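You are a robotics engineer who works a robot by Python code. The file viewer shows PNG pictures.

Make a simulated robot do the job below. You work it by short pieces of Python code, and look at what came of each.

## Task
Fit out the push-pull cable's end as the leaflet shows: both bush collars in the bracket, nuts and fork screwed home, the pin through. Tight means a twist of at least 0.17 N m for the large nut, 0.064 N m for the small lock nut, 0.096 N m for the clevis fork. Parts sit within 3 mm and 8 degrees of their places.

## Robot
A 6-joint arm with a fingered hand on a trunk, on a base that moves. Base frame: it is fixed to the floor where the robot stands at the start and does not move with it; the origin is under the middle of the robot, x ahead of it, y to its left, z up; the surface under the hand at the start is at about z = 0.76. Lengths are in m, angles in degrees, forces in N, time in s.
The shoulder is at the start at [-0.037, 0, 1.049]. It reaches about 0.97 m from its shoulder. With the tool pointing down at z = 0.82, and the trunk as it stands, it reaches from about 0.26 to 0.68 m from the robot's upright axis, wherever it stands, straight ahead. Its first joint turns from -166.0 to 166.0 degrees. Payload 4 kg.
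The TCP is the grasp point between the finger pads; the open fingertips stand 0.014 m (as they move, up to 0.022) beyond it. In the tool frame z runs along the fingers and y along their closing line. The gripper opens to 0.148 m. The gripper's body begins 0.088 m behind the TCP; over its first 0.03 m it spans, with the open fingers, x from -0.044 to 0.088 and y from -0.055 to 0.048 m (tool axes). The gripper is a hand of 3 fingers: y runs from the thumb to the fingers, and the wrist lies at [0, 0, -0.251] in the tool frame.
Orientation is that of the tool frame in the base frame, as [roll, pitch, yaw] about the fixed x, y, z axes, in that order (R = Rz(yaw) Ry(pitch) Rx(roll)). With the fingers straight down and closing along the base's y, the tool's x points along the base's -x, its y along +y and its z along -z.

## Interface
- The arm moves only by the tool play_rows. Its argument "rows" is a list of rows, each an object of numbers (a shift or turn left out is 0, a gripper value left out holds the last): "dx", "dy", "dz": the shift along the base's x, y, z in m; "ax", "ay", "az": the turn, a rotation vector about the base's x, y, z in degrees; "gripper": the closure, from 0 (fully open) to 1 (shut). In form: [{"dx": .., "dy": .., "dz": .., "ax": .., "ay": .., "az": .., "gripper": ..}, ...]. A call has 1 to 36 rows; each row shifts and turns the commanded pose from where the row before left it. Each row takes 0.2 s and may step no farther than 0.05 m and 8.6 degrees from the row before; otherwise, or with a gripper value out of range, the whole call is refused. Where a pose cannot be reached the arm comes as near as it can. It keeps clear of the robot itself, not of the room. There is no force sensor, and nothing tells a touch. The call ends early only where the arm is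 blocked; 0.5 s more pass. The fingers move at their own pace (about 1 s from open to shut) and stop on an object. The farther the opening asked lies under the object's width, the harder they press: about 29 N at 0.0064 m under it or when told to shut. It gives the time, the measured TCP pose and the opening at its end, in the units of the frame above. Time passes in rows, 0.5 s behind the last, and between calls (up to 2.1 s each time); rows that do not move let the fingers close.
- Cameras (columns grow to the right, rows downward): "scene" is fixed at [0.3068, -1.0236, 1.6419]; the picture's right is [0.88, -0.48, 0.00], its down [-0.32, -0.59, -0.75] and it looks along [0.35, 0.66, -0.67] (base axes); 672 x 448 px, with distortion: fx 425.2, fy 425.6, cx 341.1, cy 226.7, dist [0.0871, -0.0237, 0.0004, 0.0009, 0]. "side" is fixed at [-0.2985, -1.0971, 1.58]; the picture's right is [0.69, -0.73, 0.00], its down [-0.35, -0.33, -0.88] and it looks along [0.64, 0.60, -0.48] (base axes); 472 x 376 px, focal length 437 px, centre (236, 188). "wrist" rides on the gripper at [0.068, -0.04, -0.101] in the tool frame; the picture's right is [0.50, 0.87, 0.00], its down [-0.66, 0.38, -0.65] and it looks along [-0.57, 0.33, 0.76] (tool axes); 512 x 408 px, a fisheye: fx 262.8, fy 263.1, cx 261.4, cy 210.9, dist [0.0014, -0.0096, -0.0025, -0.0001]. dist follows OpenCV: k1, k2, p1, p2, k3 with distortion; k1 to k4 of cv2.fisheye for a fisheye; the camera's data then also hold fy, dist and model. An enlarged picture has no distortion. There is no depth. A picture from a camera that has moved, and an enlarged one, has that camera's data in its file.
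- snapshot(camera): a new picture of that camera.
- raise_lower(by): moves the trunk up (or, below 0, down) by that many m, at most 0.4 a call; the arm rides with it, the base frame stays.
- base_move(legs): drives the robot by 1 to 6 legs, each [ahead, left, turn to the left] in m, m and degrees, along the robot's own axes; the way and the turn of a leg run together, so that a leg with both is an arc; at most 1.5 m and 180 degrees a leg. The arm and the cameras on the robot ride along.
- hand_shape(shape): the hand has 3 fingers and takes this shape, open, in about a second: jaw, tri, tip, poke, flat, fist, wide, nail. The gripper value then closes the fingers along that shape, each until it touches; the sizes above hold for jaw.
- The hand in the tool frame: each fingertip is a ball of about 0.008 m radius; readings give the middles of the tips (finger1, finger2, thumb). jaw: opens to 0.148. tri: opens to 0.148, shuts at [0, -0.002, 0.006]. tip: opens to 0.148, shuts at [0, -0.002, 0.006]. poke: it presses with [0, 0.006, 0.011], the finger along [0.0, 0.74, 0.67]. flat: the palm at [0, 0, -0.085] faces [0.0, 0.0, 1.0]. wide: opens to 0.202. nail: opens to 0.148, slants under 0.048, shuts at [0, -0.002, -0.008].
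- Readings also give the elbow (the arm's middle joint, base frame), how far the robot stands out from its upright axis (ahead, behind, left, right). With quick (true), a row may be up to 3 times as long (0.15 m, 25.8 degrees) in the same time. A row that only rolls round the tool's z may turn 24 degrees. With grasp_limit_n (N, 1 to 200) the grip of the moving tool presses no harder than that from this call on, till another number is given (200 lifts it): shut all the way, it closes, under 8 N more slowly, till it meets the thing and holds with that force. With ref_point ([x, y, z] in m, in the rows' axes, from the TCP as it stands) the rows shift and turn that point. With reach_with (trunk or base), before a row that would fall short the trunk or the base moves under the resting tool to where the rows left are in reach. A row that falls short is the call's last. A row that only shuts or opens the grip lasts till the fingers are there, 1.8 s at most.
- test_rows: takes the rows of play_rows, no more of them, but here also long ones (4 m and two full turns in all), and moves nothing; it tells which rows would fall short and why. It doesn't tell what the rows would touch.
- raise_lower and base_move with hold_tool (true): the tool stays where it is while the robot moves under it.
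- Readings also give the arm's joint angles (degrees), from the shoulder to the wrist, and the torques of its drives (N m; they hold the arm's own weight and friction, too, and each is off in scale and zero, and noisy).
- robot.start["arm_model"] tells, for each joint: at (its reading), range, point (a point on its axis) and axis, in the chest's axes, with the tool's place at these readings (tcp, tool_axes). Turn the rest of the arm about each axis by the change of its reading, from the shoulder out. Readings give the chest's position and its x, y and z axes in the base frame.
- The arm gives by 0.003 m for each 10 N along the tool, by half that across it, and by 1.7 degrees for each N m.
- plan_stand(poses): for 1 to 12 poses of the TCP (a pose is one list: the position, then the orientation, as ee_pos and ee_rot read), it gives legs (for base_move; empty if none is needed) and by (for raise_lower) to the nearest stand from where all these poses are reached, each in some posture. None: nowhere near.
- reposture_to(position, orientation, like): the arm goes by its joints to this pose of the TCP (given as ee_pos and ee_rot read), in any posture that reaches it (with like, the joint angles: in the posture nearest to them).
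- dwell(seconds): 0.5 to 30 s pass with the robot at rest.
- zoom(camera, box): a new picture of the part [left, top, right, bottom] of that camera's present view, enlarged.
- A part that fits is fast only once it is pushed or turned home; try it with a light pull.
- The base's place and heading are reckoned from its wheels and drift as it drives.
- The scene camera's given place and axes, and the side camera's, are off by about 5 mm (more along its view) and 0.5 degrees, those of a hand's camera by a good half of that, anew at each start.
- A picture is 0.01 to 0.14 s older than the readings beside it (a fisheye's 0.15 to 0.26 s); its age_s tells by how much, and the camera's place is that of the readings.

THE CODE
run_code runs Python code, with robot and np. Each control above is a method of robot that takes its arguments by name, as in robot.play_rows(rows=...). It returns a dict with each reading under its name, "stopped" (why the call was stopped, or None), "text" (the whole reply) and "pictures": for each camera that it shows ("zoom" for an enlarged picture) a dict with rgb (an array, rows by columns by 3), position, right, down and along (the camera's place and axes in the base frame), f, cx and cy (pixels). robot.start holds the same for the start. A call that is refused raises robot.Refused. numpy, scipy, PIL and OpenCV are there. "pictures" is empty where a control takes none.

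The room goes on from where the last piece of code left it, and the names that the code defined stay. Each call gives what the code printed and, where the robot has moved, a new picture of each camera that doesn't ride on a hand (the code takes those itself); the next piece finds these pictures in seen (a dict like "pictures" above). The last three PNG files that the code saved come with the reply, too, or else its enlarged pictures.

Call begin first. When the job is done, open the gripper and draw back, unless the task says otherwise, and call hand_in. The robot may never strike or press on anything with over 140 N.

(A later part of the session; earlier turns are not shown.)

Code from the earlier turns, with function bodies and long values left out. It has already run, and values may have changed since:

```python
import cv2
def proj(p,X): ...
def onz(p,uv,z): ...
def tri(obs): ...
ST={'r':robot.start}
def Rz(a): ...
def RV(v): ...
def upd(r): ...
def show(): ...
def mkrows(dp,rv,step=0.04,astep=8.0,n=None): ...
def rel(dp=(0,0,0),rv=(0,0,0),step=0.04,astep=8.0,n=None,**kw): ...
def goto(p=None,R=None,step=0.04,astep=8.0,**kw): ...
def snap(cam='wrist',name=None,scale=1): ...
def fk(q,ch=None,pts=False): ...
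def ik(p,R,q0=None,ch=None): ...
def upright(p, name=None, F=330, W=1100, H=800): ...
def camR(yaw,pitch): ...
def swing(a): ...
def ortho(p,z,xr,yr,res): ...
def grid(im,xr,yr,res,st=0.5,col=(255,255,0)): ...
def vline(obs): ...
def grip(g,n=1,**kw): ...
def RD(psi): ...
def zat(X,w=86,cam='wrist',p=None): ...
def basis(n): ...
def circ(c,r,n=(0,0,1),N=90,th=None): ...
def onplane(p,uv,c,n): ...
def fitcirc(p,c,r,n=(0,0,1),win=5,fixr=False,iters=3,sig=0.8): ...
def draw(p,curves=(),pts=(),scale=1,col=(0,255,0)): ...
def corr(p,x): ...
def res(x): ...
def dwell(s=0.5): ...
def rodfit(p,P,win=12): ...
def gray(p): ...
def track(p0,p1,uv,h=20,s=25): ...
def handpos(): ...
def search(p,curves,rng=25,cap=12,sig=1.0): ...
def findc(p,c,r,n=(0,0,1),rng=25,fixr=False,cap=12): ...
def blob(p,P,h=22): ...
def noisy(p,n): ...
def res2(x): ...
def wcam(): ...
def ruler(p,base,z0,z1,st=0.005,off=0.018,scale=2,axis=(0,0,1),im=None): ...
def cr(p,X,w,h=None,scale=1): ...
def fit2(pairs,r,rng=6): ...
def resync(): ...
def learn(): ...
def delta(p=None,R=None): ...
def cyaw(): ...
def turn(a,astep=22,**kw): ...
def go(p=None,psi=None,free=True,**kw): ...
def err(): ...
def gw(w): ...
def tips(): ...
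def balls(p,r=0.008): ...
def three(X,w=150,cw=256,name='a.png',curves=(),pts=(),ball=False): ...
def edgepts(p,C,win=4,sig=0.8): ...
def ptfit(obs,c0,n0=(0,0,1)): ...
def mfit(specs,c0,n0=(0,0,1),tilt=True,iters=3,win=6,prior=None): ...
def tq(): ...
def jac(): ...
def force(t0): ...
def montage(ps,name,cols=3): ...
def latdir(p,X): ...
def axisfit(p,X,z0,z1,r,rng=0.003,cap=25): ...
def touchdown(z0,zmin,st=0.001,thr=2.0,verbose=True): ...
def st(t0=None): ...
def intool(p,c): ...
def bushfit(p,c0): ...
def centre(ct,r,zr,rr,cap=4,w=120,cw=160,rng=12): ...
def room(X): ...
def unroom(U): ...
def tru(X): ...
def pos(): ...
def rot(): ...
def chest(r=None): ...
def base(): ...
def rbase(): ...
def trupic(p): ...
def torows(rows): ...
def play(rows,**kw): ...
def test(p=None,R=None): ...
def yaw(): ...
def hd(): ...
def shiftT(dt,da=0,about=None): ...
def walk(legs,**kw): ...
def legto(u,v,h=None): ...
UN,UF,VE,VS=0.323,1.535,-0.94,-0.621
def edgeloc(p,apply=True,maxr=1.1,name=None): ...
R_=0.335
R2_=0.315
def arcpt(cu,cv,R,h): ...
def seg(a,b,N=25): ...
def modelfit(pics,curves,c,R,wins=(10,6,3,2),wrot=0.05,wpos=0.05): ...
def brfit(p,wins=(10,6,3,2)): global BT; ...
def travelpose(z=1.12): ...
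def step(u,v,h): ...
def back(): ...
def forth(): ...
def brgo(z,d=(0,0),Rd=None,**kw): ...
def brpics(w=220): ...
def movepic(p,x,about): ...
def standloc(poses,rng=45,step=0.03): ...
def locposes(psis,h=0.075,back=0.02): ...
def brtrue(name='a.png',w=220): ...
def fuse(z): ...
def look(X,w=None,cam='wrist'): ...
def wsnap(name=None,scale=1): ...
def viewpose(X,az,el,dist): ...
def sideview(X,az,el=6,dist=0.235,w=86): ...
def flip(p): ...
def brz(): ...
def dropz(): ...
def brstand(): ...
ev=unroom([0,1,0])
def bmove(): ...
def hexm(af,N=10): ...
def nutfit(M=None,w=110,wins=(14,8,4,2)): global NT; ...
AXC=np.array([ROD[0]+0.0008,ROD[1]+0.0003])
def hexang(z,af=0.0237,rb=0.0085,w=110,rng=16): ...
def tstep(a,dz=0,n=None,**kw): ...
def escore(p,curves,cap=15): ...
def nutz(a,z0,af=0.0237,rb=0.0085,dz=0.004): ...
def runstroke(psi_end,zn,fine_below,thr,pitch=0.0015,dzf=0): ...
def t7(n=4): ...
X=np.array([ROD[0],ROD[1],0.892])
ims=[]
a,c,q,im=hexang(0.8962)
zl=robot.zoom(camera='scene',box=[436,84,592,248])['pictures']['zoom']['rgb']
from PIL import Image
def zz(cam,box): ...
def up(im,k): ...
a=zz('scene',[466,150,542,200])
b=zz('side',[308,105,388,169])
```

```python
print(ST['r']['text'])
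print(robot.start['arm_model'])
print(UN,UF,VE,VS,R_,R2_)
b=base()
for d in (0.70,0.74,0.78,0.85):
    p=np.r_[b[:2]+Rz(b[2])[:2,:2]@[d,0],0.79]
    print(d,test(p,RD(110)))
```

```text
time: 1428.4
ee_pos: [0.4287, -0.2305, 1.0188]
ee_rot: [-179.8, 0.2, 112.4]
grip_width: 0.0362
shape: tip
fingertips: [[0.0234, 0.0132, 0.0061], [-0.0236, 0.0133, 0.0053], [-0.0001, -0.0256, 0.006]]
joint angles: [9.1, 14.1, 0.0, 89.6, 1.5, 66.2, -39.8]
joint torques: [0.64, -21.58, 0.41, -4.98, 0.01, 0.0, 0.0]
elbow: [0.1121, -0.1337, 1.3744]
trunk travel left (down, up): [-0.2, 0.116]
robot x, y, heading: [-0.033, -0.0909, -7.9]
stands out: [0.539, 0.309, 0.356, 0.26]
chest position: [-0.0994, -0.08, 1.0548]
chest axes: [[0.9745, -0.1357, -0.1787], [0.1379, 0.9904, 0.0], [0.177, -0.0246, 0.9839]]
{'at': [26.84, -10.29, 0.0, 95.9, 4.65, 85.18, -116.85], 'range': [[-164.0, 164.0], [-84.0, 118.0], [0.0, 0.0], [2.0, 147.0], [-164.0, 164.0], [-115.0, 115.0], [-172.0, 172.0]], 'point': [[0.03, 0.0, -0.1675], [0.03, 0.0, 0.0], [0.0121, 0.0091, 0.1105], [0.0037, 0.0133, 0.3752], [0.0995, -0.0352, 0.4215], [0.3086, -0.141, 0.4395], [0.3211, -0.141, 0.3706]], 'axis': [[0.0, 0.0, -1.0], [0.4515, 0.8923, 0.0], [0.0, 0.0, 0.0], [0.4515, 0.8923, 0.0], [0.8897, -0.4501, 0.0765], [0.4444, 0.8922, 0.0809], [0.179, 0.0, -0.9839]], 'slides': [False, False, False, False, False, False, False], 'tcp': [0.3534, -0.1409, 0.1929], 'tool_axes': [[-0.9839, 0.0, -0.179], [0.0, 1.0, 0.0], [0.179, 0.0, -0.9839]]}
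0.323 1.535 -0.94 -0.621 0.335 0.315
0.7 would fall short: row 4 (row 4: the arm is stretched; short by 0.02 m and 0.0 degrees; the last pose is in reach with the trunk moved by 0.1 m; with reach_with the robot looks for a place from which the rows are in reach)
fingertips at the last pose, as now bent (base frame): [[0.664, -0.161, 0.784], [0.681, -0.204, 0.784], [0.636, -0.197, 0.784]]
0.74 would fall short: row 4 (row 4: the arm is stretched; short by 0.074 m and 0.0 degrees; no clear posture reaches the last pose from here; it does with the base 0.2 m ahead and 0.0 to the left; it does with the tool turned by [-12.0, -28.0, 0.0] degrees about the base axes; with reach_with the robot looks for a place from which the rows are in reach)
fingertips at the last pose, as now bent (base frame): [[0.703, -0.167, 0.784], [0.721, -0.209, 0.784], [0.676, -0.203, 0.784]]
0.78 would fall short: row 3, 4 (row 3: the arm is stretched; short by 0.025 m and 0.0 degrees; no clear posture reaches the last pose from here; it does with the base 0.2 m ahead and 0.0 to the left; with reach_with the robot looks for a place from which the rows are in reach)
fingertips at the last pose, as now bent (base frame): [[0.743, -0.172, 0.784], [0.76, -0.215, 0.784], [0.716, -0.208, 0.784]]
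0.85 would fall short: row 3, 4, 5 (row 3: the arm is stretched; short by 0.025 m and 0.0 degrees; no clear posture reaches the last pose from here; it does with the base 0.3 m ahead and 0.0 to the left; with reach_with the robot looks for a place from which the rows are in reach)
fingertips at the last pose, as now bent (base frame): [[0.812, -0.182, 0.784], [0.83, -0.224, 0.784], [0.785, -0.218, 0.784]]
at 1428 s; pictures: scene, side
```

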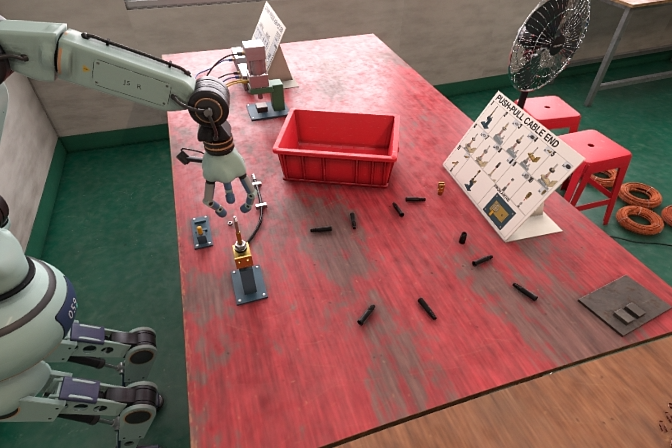

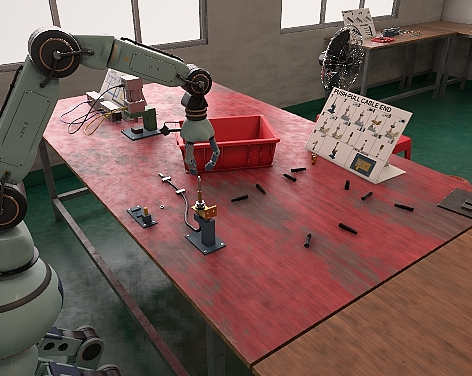

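```python
go([AXC[0],AXC[1],1.06]); go(travelpose(1.12),hd()-30)
b=ST['r']['robot x, y, heading']
def chestrel():
    b=ST['r']['robot x, y, heading']; c=np.array(ST['r']['chest position']); C=np.array(ST['r']['chest axes']); s=c+0.03*C[0]
    return np.round(Rz(-b[2])@(s-[b[0],b[1],0]),3),round(np.degrees(np.arcsin(-C[0][2])),1),ST['r']['trunk travel left (down, up)'],ST['r']['stands out']
print(chestrel())
r=upd(robot.raise_lower(by=0.11)); dwell(); resync(); print(r['text']); print(chestrel())
b=base()
for d in (0.70,0.72,0.74,0.76):
    p=np.r_[b[:2]+Rz(b[2])[:2,:2]@[d,0],0.79]
    q,e=ik(p,RD(hd()-30)); P=fk(q,pts=True)[2]
    print(d,np.round(q,1),round(e,1),np.round([(Rz(-b[2])@(x-[b[0],b[1],0]))[[0,2]] for x in P[3:6]],3).tolist())
Image.fromarray(up(zz('scene',[0,150,250,448]),2)).save('a.png')
Image.fromarray(up(zz('side',[0,120,250,376]),2)).save('b.png')
```

```text
(array([-0.038,  0.002,  1.049]), np.float64(10.3), [-0.2, 0.116], [0.588, 0.309, 0.356, 0.26])
time: 1434.8
ee_pos: [0.4334, -0.2046, 1.2298]
ee_rot: [-179.7, -0.2, -37.7]
grip_width: 0.0362
shape: tip
fingertips: [[0.0234, 0.0132, 0.0061], [-0.0236, 0.0133, 0.0053], [-0.0001, -0.0256, 0.006]]
joint angles: [6.3, 12.3, 0.0, 84.3, 0.7, 78.6, 113.4]
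joint torques: [-0.01, -17.8, 0.44, -5.01, 0.11, -0.1, 0.03]
elbow: [0.0975, -0.1213, 1.5075]
trunk travel left (down, up): [-0.31, 0.006]
robot x, y, heading: [-0.0331, -0.0909, -7.9]
stands out: [0.586, 0.26, 0.356, 0.26]
chest position: [-0.075, -0.0837, 1.1662]
chest axes: [[0.9873, -0.1374, -0.0801], [0.1379, 0.9904, 0.0], [0.0793, -0.0111, 0.9968]]
(array([-0.011,  0.001,  1.163]), np.float64(4.7), [-0.31, 0.006], [0.588, 0.26, 0.356, 0.26])
0.7 [  0.1  84.1   0.   22.7   0.   68.5 119.9] 0.0 [[0.365, 1.132], [0.481, 1.127], [0.7, 1.041]]
0.72 [  0.1  89.2   0.   12.1   0.   71.5 119.9] 9.5 [[0.361, 1.099], [0.477, 1.106], [0.703, 1.041]]
0.74 [  0.1  89.2   0.   12.1   0.   68.4 119.9] 20.9 [[0.361, 1.1], [0.477, 1.106], [0.703, 1.041]]
0.76 [  0.1  89.2   0.   12.1   0.   65.3 119.9] 32.4 [[0.36, 1.099], [0.477, 1.105], [0.703, 1.041]]
at 1435 s; pictures: scene, side, a.png, b.png
```

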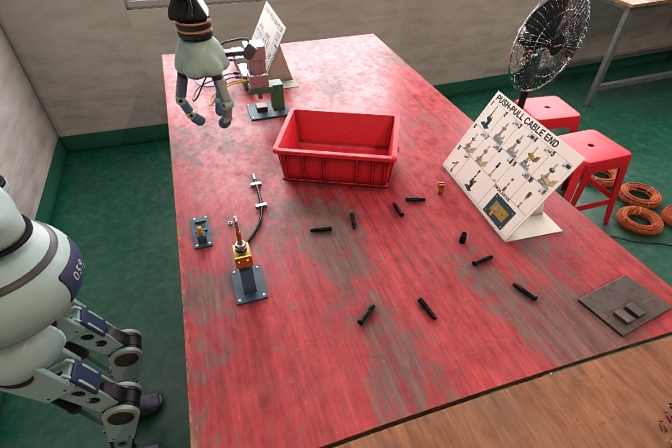

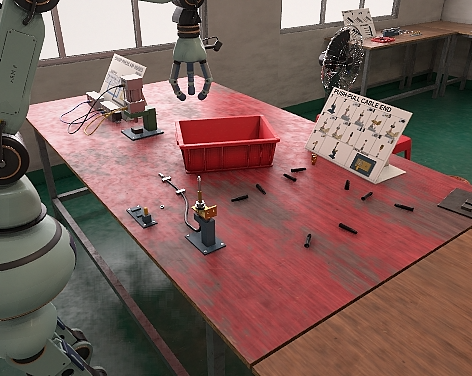

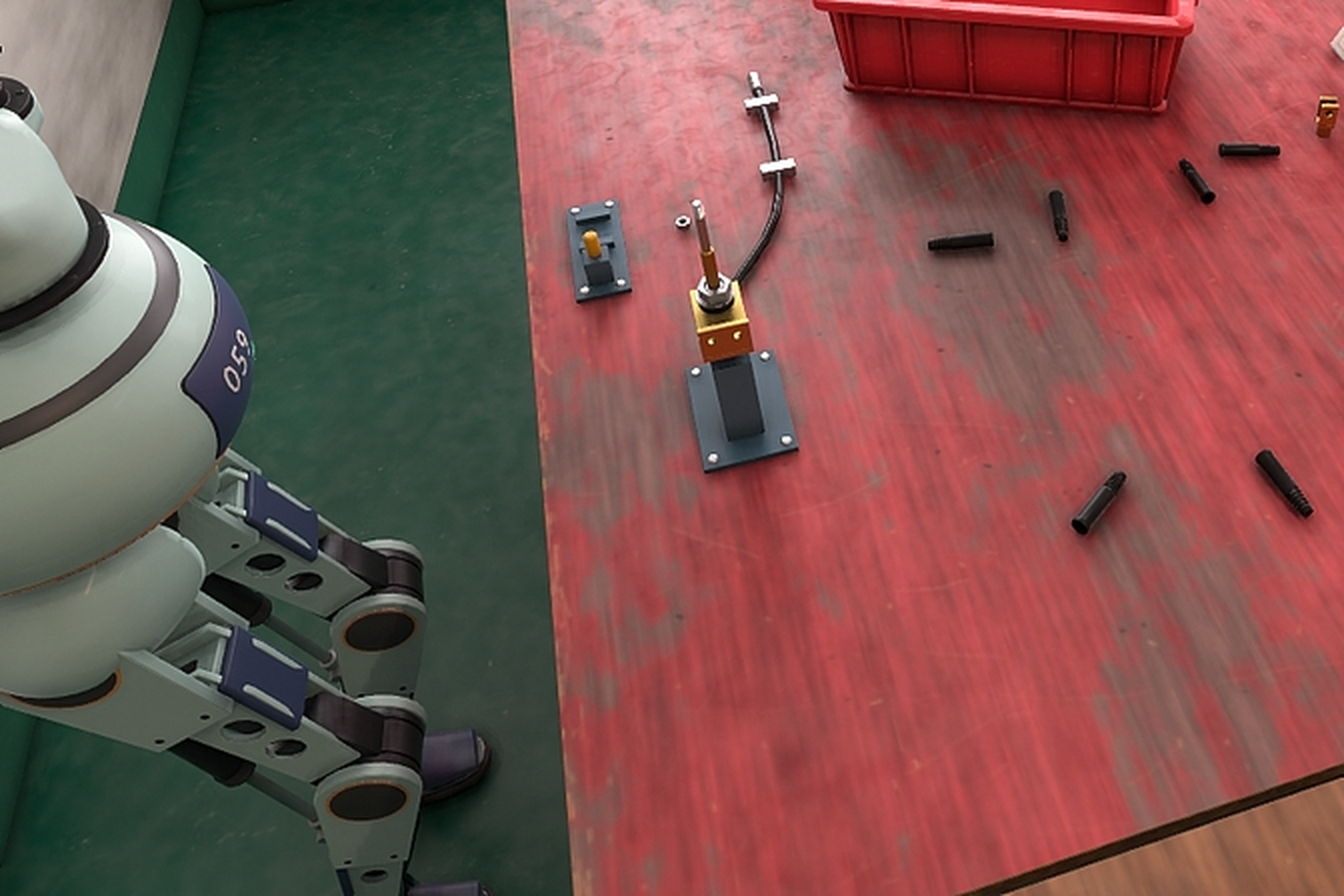

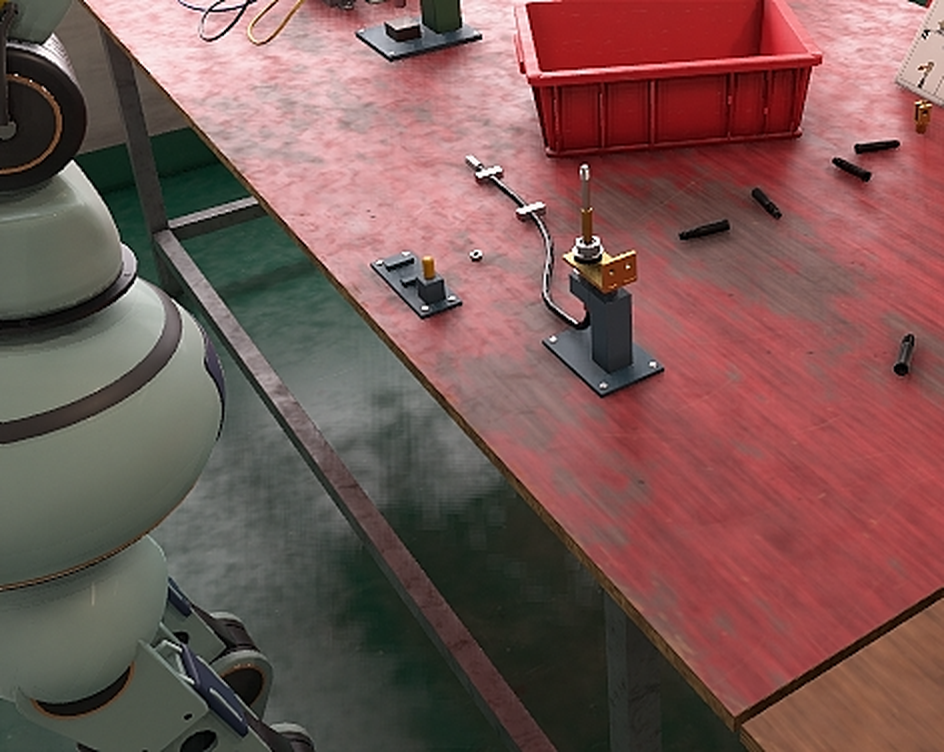

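```python
go(travelpose(1.15),hd()-30)
forth()
print(chestrel())
```

```text
at [-0.01  -0.502 -0.14 ] fix [-0.3  2.8 -0.1] w 0.0362
at [-0.007 -0.939  0.307] fix [ 1.   9.8 -0.1] w 0.0362
at [ 0.087 -1.187 44.62 ] fix [ 1.6 -1.  -0.4] w 0.0362
at [ 0.325 -1.274 90.879] fix [-1.2  0.8  0.1] w 0.0362
at [ 0.921 -1.272 90.181] fix [0.  5.1 0. ] w 0.0362
at [ 1.332 -1.274 89.985] fix [-24.    1.4   0. ] w 0.0362
at [ 1.532 -1.254 89.938] fix [-6.9 -0.7 -0. ] w 0.0362
at [  1.695  -1.212 119.736] fix [ 0.7 -0.6  0.1] w 0.0362
at [  1.809  -1.093 150.158] fix [-4.9 -2.2  0.5] w 0.0362
at [  1.85   -0.943 179.842] fix [-0.9  0.6 -0.1] w 0.0362
at [  1.852  -0.444 179.301] fix [  4.8 -14.4  -0. ] w 0.0362
(array([-0.009, -0.001,  1.163]), np.float64(4.7), [-0.31, 0.007], [0.591, 0.26, 0.356, 0.26])
at 1482 s; pictures: scene, side
```

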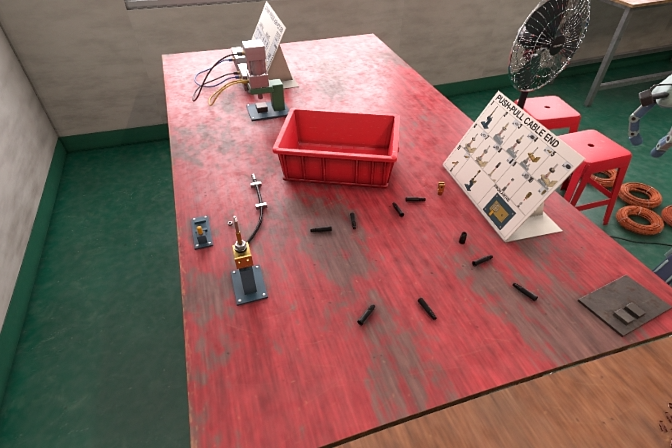

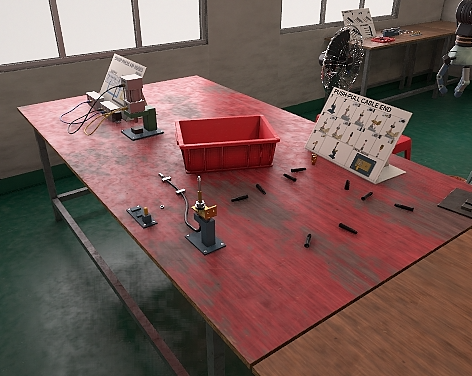

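```python
step(1.81,-0.27,180)
BO=np.array([1.060,-0.394,0.76])
p=wsnap()
montage([p,look(BO+[0,0,0.02],86)],'m.png',2)
print(room(pos()),cyaw(),hd())
```

```text
at [  1.805  -0.261 180.438] fix [-6.2 -2.3  0.4] w 0.0362
[ 1.3233 -0.2167  1.1489] 140.23760679412104 170.13760679412104
at 1485 s; pictures: scene, side, m.png
```

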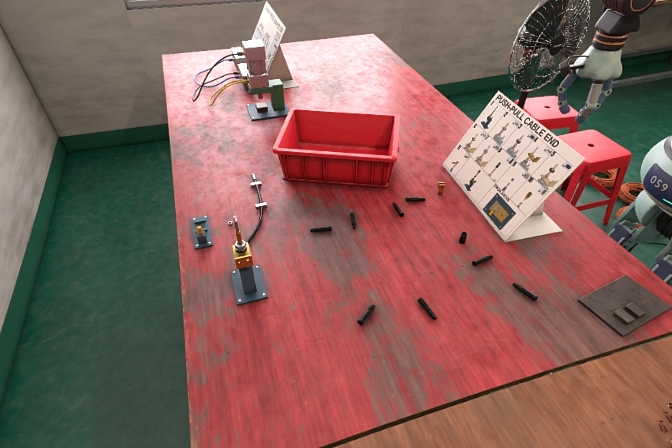

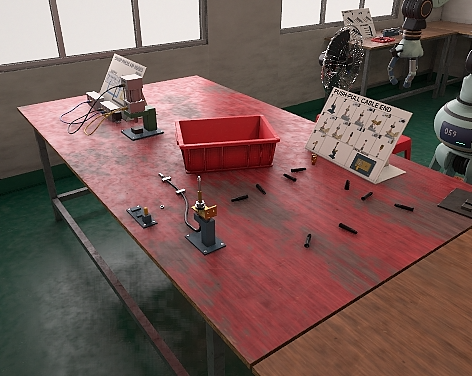

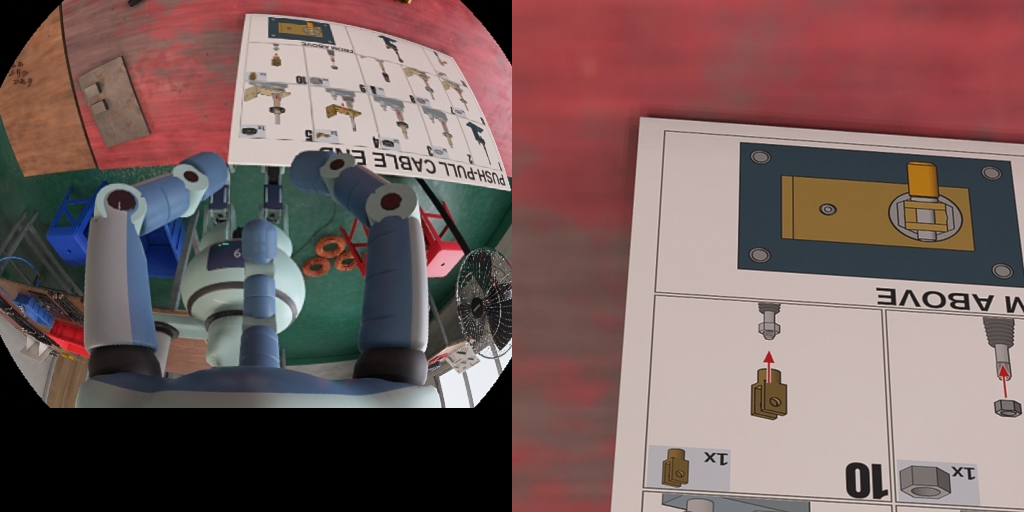

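```python
print(test(unroom([1.17,-0.17,1.08]),RD(140)))
go(unroom([1.17,-0.17,1.15])); go(unroom([1.17,-0.17,1.06]))
p=wsnap()
Image.fromarray(up(p['rgb'],2)).save('a.png')
print(ST['r']['elbow'],room(tru(ST['r']['elbow'])))
```

```text
every row is in reach
fingertips at the last pose, as now bent (base frame): [[1.12, -0.32, 1.075], [1.156, -0.349, 1.075], [1.114, -0.365, 1.075]]
[1.4565, -0.4435, 1.3747] [ 1.5066 -0.2199  1.3745]
at 1488 s; pictures: scene, side, a.png
```

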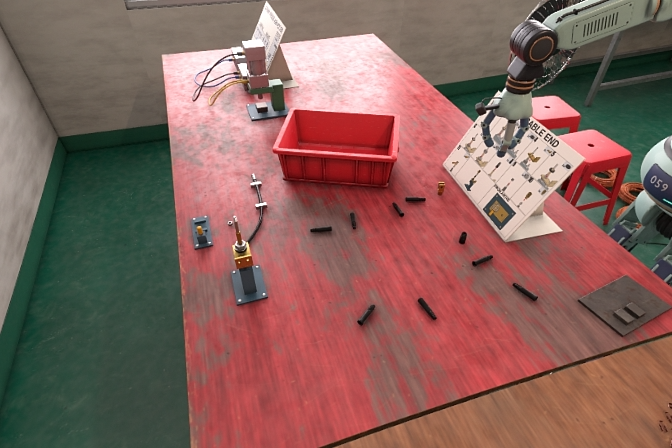

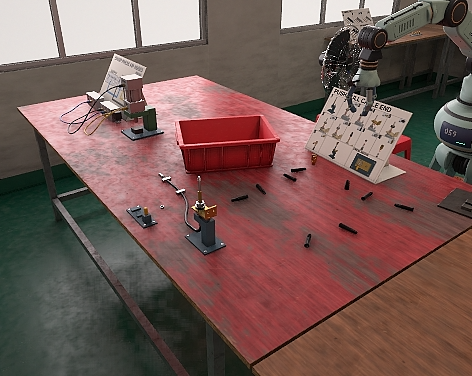

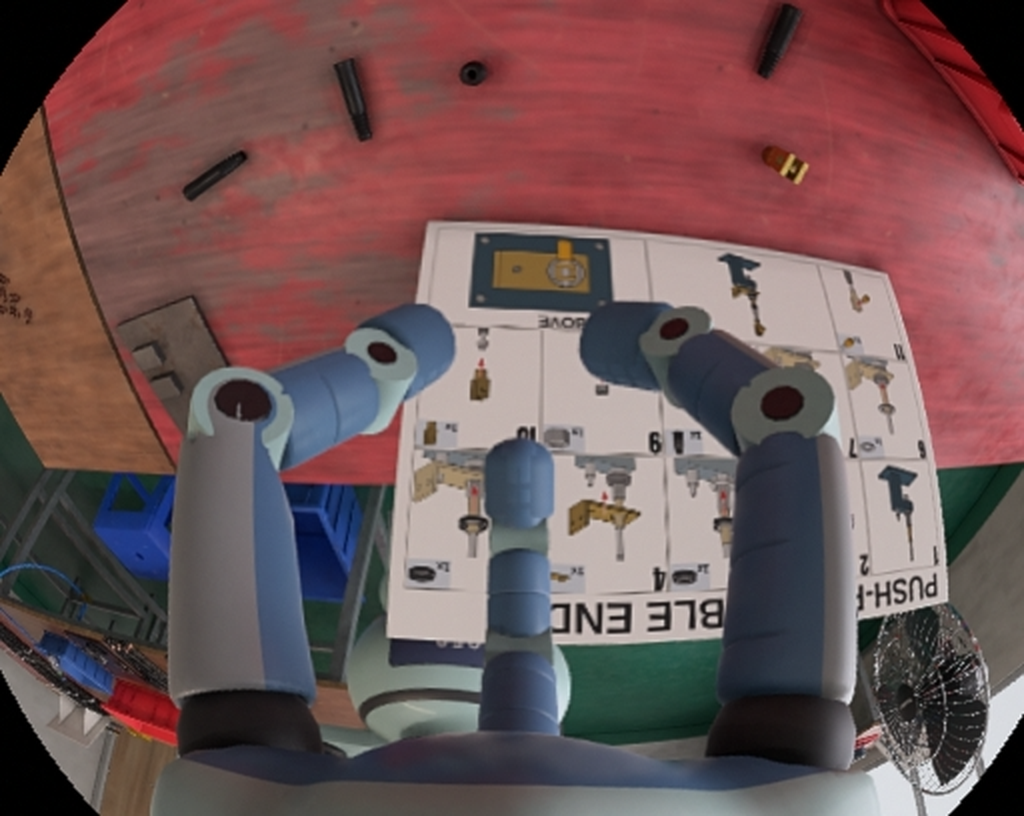

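```python
p0=wsnap()
# leaflet corners from the wrist picture + table plane
BL=room(onz(p0,[444,136],0.762)); BR=room(onz(p0,[214,111],0.762)); print(BL,BR)
pb=look(onz(p0,[236,36],0.78),86); pb0=pb
go(unroom([1.175,-0.05,1.06])); grip(0,3); go(unroom([1.175,-0.05,0.97]))
p1=wsnap()
n_=unroom([np.cos(np.radians(60)),0,np.sin(np.radians(60))])
def LP(v,s): return unroom([BR[0],v,0.762])+n_*s
def rect(v0,v1,s0,s1,w=110,k=6000):
    X=LP((v0+v1)/2,(s0+s1)/2); p=look(X,w)
    V,Sg=np.meshgrid(np.linspace(v0,v1,int(abs(v1-v0)*k)),np.linspace(s1,s0,int((s1-s0)*k)))
    Pn=unroom([BR[0],0,0.762])+V[...,None]*ev+Sg[...,None]*n_
    U=proj(p,Pn.reshape(-1,3)).reshape(V.shape+(2,)).astype(np.float32)
    return cv2.remap(np.asarray(p['rgb']),U[...,0],U[...,1],cv2.INTER_CUBIC)
Image.fromarray(up(p1['rgb'],2)).save('a.png')
montage([rect(0.18,0.06,0,0.12,120),rect(0.06,-0.06,0,0.12,130),rect(-0.10,-0.22,0,0.12,130),pb],'m.png',2)
```

```text
[1.2418 0.1833 0.762 ] [ 1.2253 -0.2403  0.762 ]
at 1493 s; pictures: scene, side, a.png, m.png
```

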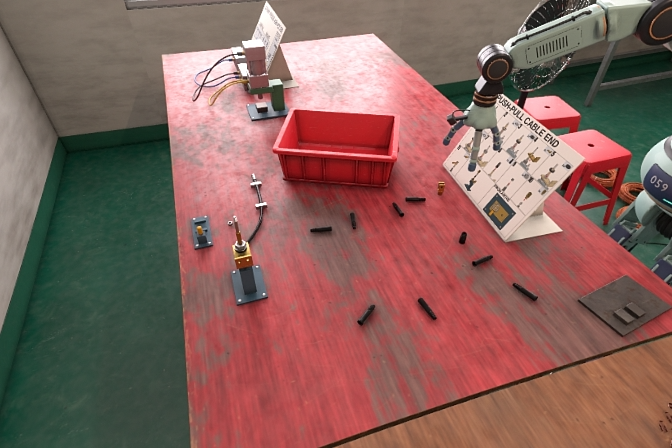

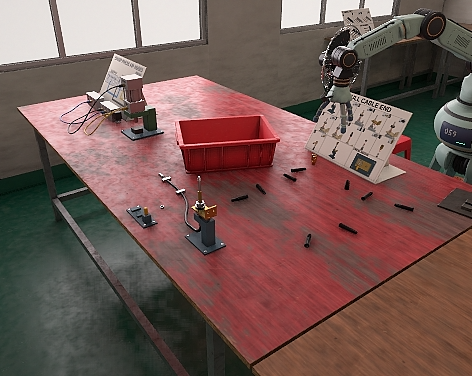

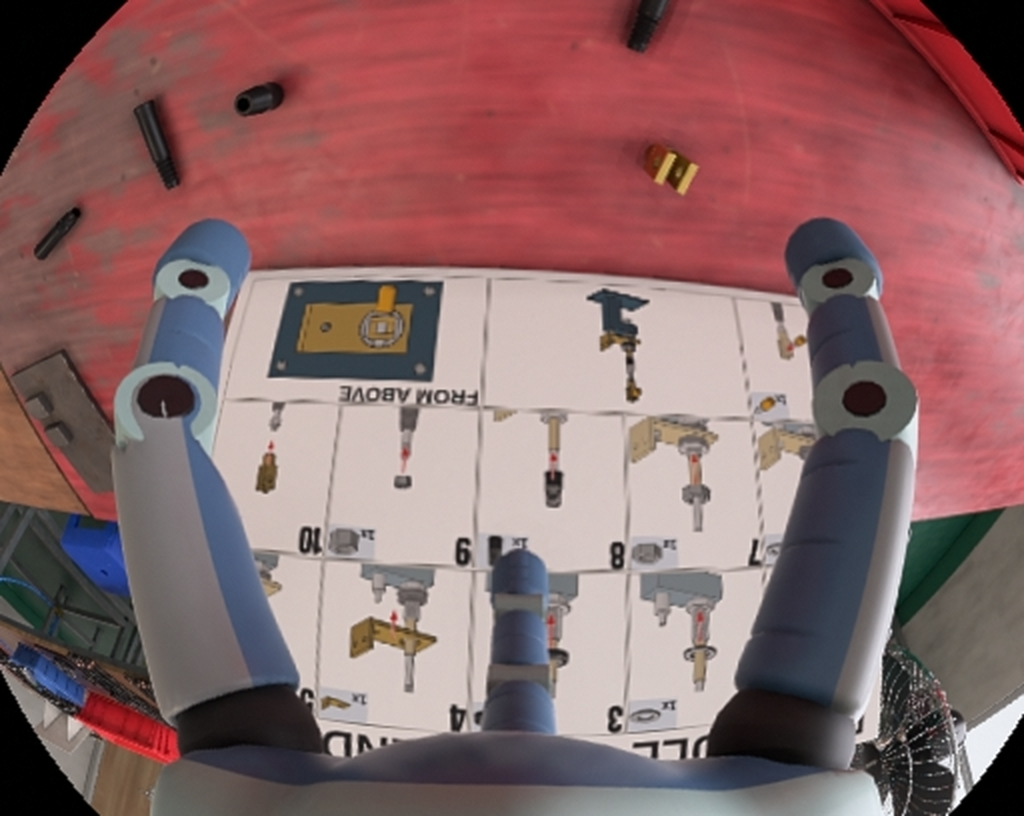

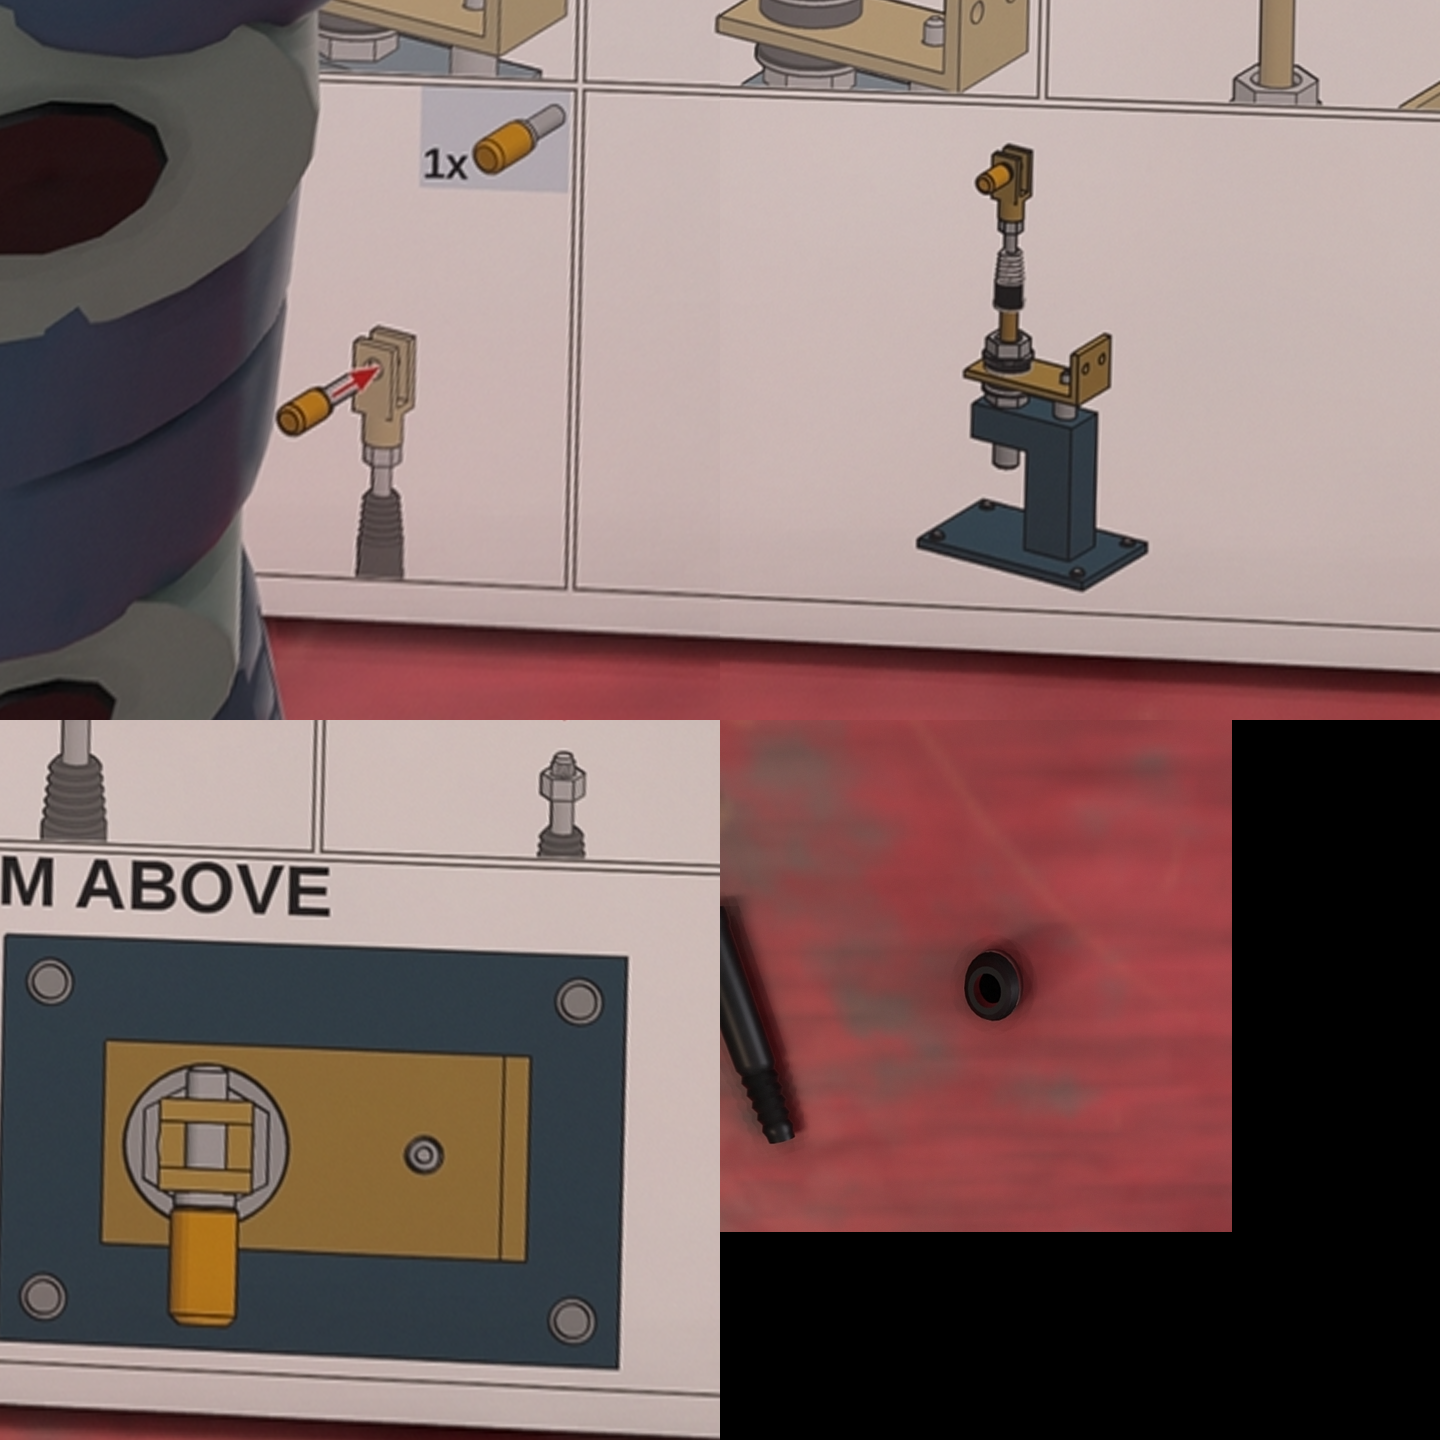

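```python
A=rect(0.030,-0.006,0.035,0.105,86,k=16000)
B=rect(-0.005,-0.075,0.095,0.20,130,k=10000)
montage([A,B],'a.png',2)
pb1=look(onz(p1,[130,50],0.78),86); pf1=look(onz(p1,[335,84],0.78),86)
montage([pb0,pb1,pf1],'m.png',3)
print(onz(p1,[130,50],0.78),onz(p1,[335,84],0.78))
```

```text
[ 1.055  -0.3933  0.78  ] [ 1.1437 -0.1761  0.78  ]
at 1493 s; pictures: a.png, m.png
```

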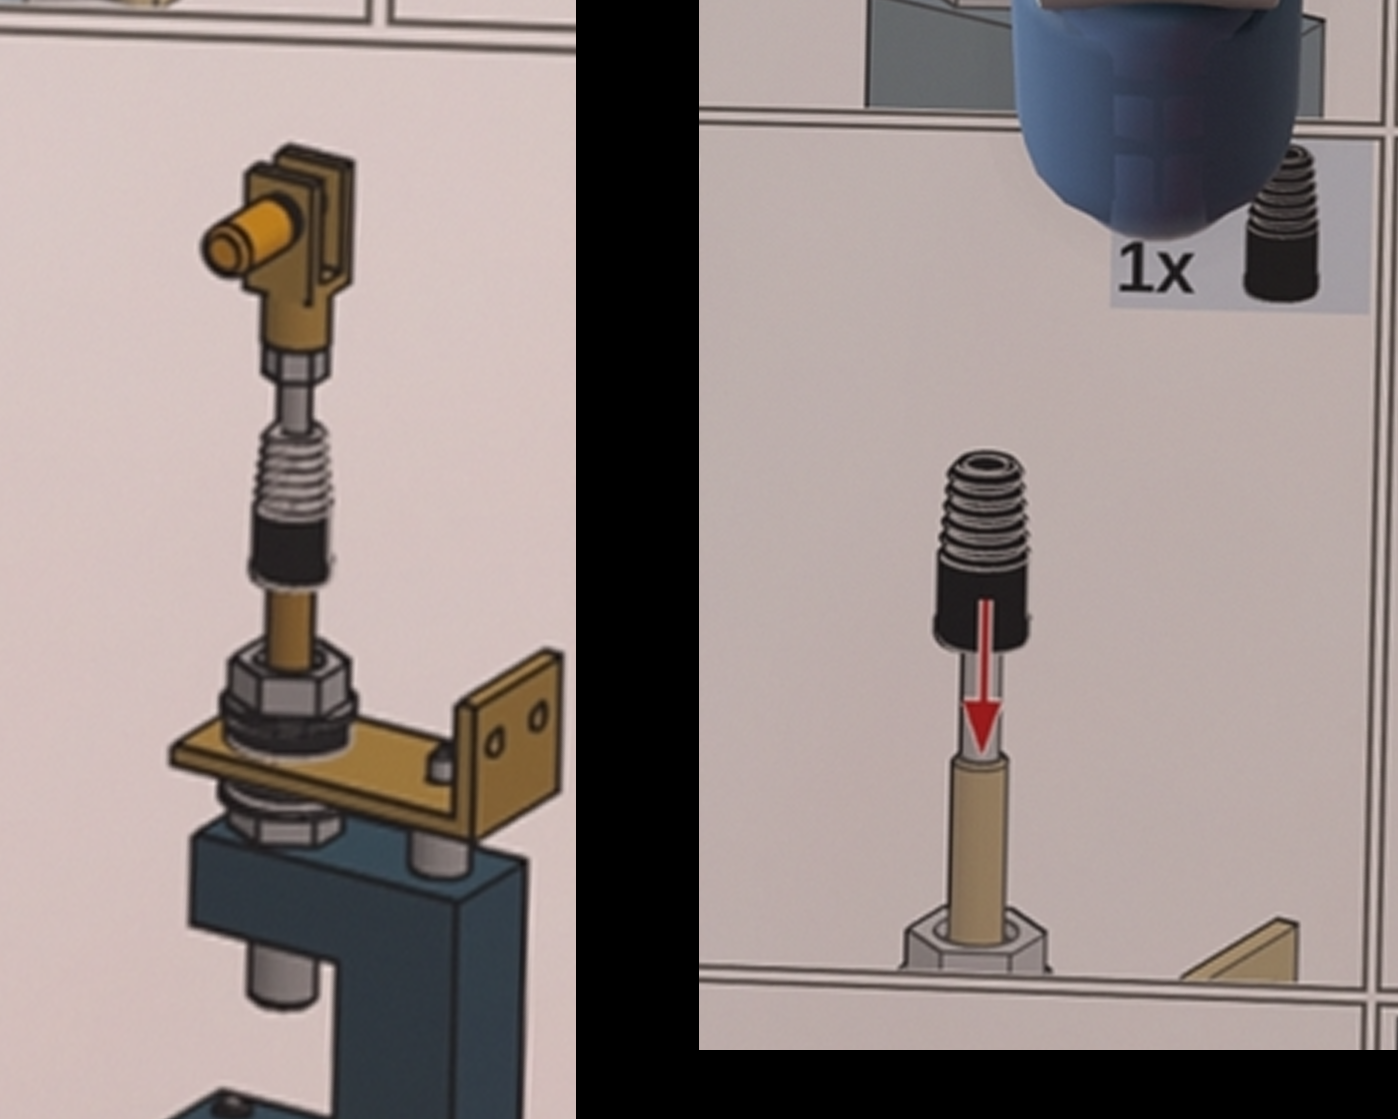

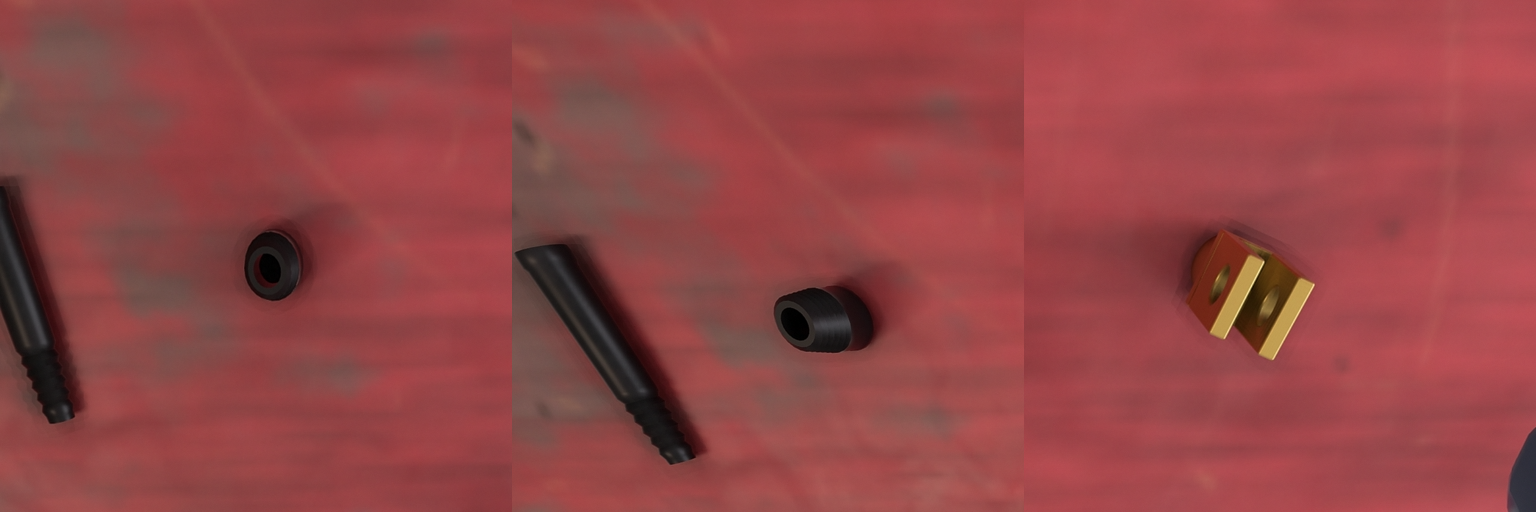

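```python
Xb,e=tri([(pb0,[267,267]),(pb1,[795-512,323])]); print(Xb,room(Xb),e)
b=base(); print(np.linalg.norm(Xb[:2]-b[:2]))
for z in (0.787,0.82,0.86,0.95,1.05):
    q,e=ik(np.r_[Xb[:2],z],RD(140)); P=fk(q,pts=True)[2]
    print(z,np.round(q,1),round(e,1),np.round([room(tru(x)) for x in P[3:6]],3).tolist())
print(test(np.r_[Xb[:2],0.787],RD(140)))
```

```text
[ 1.0537 -0.3953  0.7967] [ 1.1074 -0.2006  0.7967] [0.1, 0.1]
0.7003122108944753
0.787 [  5.5  84.4   0.   22.6   0.5  68.3 114.7] 0.0 [[1.434, -0.271, 1.13], [1.318, -0.257, 1.124], [1.101, -0.231, 1.037]]
0.82 [  5.5  78.7   0.   29.1   0.5  67.6 114.6] 0.0 [[1.432, -0.271, 1.167], [1.317, -0.257, 1.16], [1.101, -0.231, 1.07]]
0.86 [  5.5  73.6   0.   32.9   0.5  68.8 114.6] 0.0 [[1.434, -0.272, 1.2], [1.318, -0.258, 1.196], [1.101, -0.231, 1.11]]
0.95 [  5.6  66.1   0.   33.6   0.5  75.7 114.6] 0.0 [[1.443, -0.273, 1.249], [1.327, -0.259, 1.259], [1.101, -0.231, 1.2]]
1.05 [  5.7  66.8   0.   15.7   0.5  92.9 114.7] 0.0 [[1.442, -0.272, 1.245], [1.334, -0.259, 1.288], [1.101, -0.231, 1.3]]
every row is in reach
fingertips at the last pose, as now bent (base frame): [[1.033, -0.29, 0.782], [1.145, -0.378, 0.782], [1.013, -0.431, 0.782]]
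at 1493 s; pictures: scene, side
```

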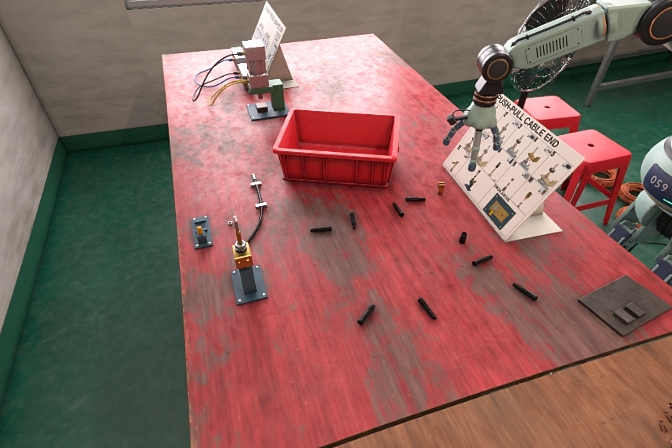

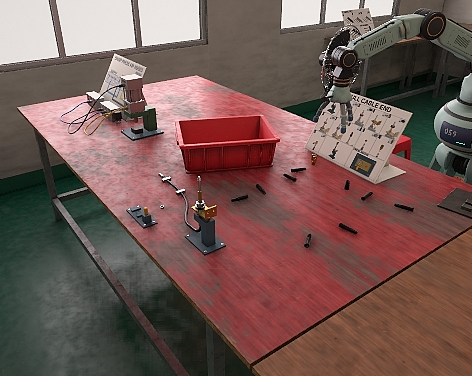

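```python
grip(gw(0.045),3)
go(np.r_[unroom([1.14,-0.19,0])[:2],0.95]); go(np.r_[Xb[:2],0.88]); 
ob=[]
def bootfit(Xb):
    p=look(Xb,86); c,r,s=findc(p,Xb,0.0045,rng=30,cap=5); return p,c,r,s
P=[]
for z,psi in [(0.85,140),(0.835,60),(0.835,140)]:
    go(np.r_[Xb[:2],z],psi,step=0.02); p,c,r,s=bootfit(Xb); print(np.round(c,4),round(r*1000,2),s,err()[0],room(tru(ST['r']['elbow']))); ob.append((p,proj(p,c))); P.append(draw(p,[circ(c,r)]))
print(tri(ob))
montage(P+[look(unroom([1.39,-0.24,1.06]),cam='scene',w=160),look(unroom([1.39,-0.24,1.06]),cam='side',w=120)],'m.png',3)
```

```text
[ 1.0525 -0.3967  0.7967] 4.23 0.65 [-0.9  0.8 -1.2] [ 1.4426 -0.2294  1.1964]
time: 1501.3
ee_pos: [1.0644, -0.3643, 0.8501]
ee_rot: [-179.7, 0.4, 83.6]
grip_width: 0.0441
shape: tip
fingertips: [[0.0259, 0.0149, 0.0055], [-0.0269, 0.015, 0.0061], [0.0006, -0.0301, 0.0064]]
joint angles: [5.8, 74.0, 0.0, 33.9, 1.0, 67.2, 172.6]
joint torques: [0.33, -34.98, 0.43, -5.15, 0.07, -0.12, -0.02]
elbow: [1.3932, -0.4398, 1.1963]
out of reach, approached as far as the arm can: row 4 (row 4: joint 6 at its end (1 is at the shoulder); short by 0.001 m and 20.0 degrees)
joints allow a turn about the tool's z of: [0.0, -340.0]
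trunk travel left (down, up): [-0.31, 0.007]
robot x, y, heading: [1.7459, -0.5273, 172.1]
stands out: [0.767, 0.26, 0.356, 0.26]
chest position: [1.7852, -0.5335, 1.1644]
chest axes: [[-0.9876, 0.1338, -0.0816], [-0.1343, -0.9909, 0.0001], [-0.0808, 0.011, 0.9967]]
Traceback (most recent call last):
  File "code124", line 8, in <module>
    go(np.r_[Xb[:2],z],psi,step=0.02); p,c,r,s=bootfit(Xb); print(np.round(c,4),round(r*1000,2),s,err()[0],room(tru(ST['r']['elbow']))); ob.append((p,proj(p,c))); P.append(draw(p,[circ(c,r)]))
    ~~^^^^^^^^^^^^^^^^^^^^^^^^^^^^^^^
  File "code29", line 28, in go
    if psi is not None and abs(psi-cyaw())>20: turn(psi-cyaw())
                                               ~~~~^^^^^^^^^^^^
  File "code29", line 26, in turn
    return play([dict(ax=z[0],ay=z[1],az=z[2])]*n,**kw) if n else None
           ~~~~^^^^^^^^^^^^^^^^^^^^^^^^^^^^^^^^^^^^^^^^
  File "code53", line 30, in play
    print(r['text']); resync(); raise RuntimeError('move ended early')
                                ^^^^^^^^^^^^^^^^^^^^^^^^^^^^^^^^^^^^^^
RuntimeError: move ended early
at 1501 s; pictures: scene, side, 2354_zoom.png
```

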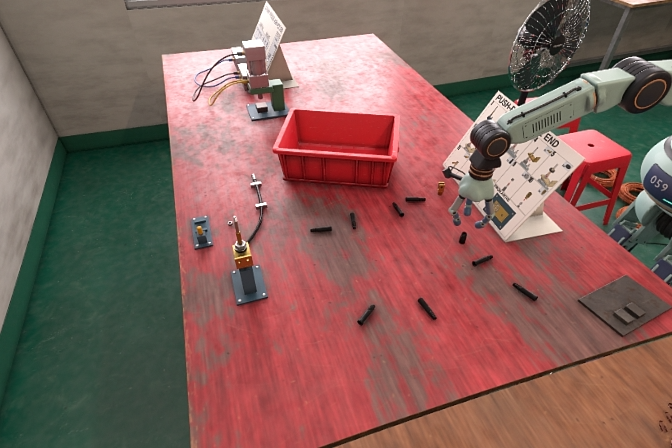

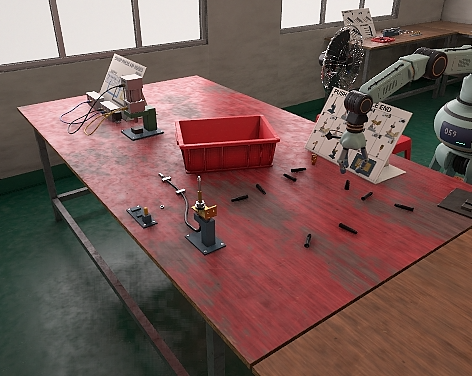

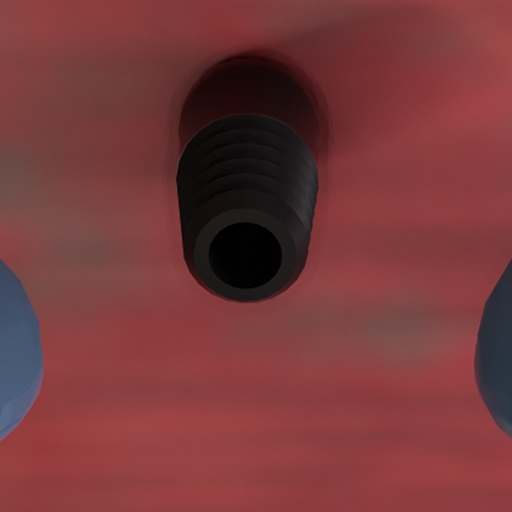

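```python
for z,psi in [(0.835,230),(0.835,140)]:
    go(np.r_[Xb[:2],z],psi,step=0.02); p,c,r,s=bootfit(Xb); print(np.round(c,4),round(r*1000,2),s,err()[0],room(tru(ST['r']['elbow']))); ob.append((p,proj(p,c))); P.append(draw(p,[circ(c,r)]))
print(tri(ob))
montage(P+[look(unroom([1.39,-0.24,1.06]),cam='scene',w=160),look(unroom([1.39,-0.24,1.06]),cam='side',w=120)],'m.png',3)
```

```text
[ 1.0534 -0.3963  0.7967] 4.25 0.79 [ 0.1 -0.3  0.5] [ 1.4404 -0.2313  1.1862]
[ 1.0521 -0.3952  0.7967] 4.22 0.68 [-1.  -0.2  0.9] [ 1.44   -0.2268  1.1825]
(array([ 1.0532, -0.396 ,  0.7955]), [0.9, 0.48, 0.74])
at 1507 s; pictures: scene, side, m.png
```

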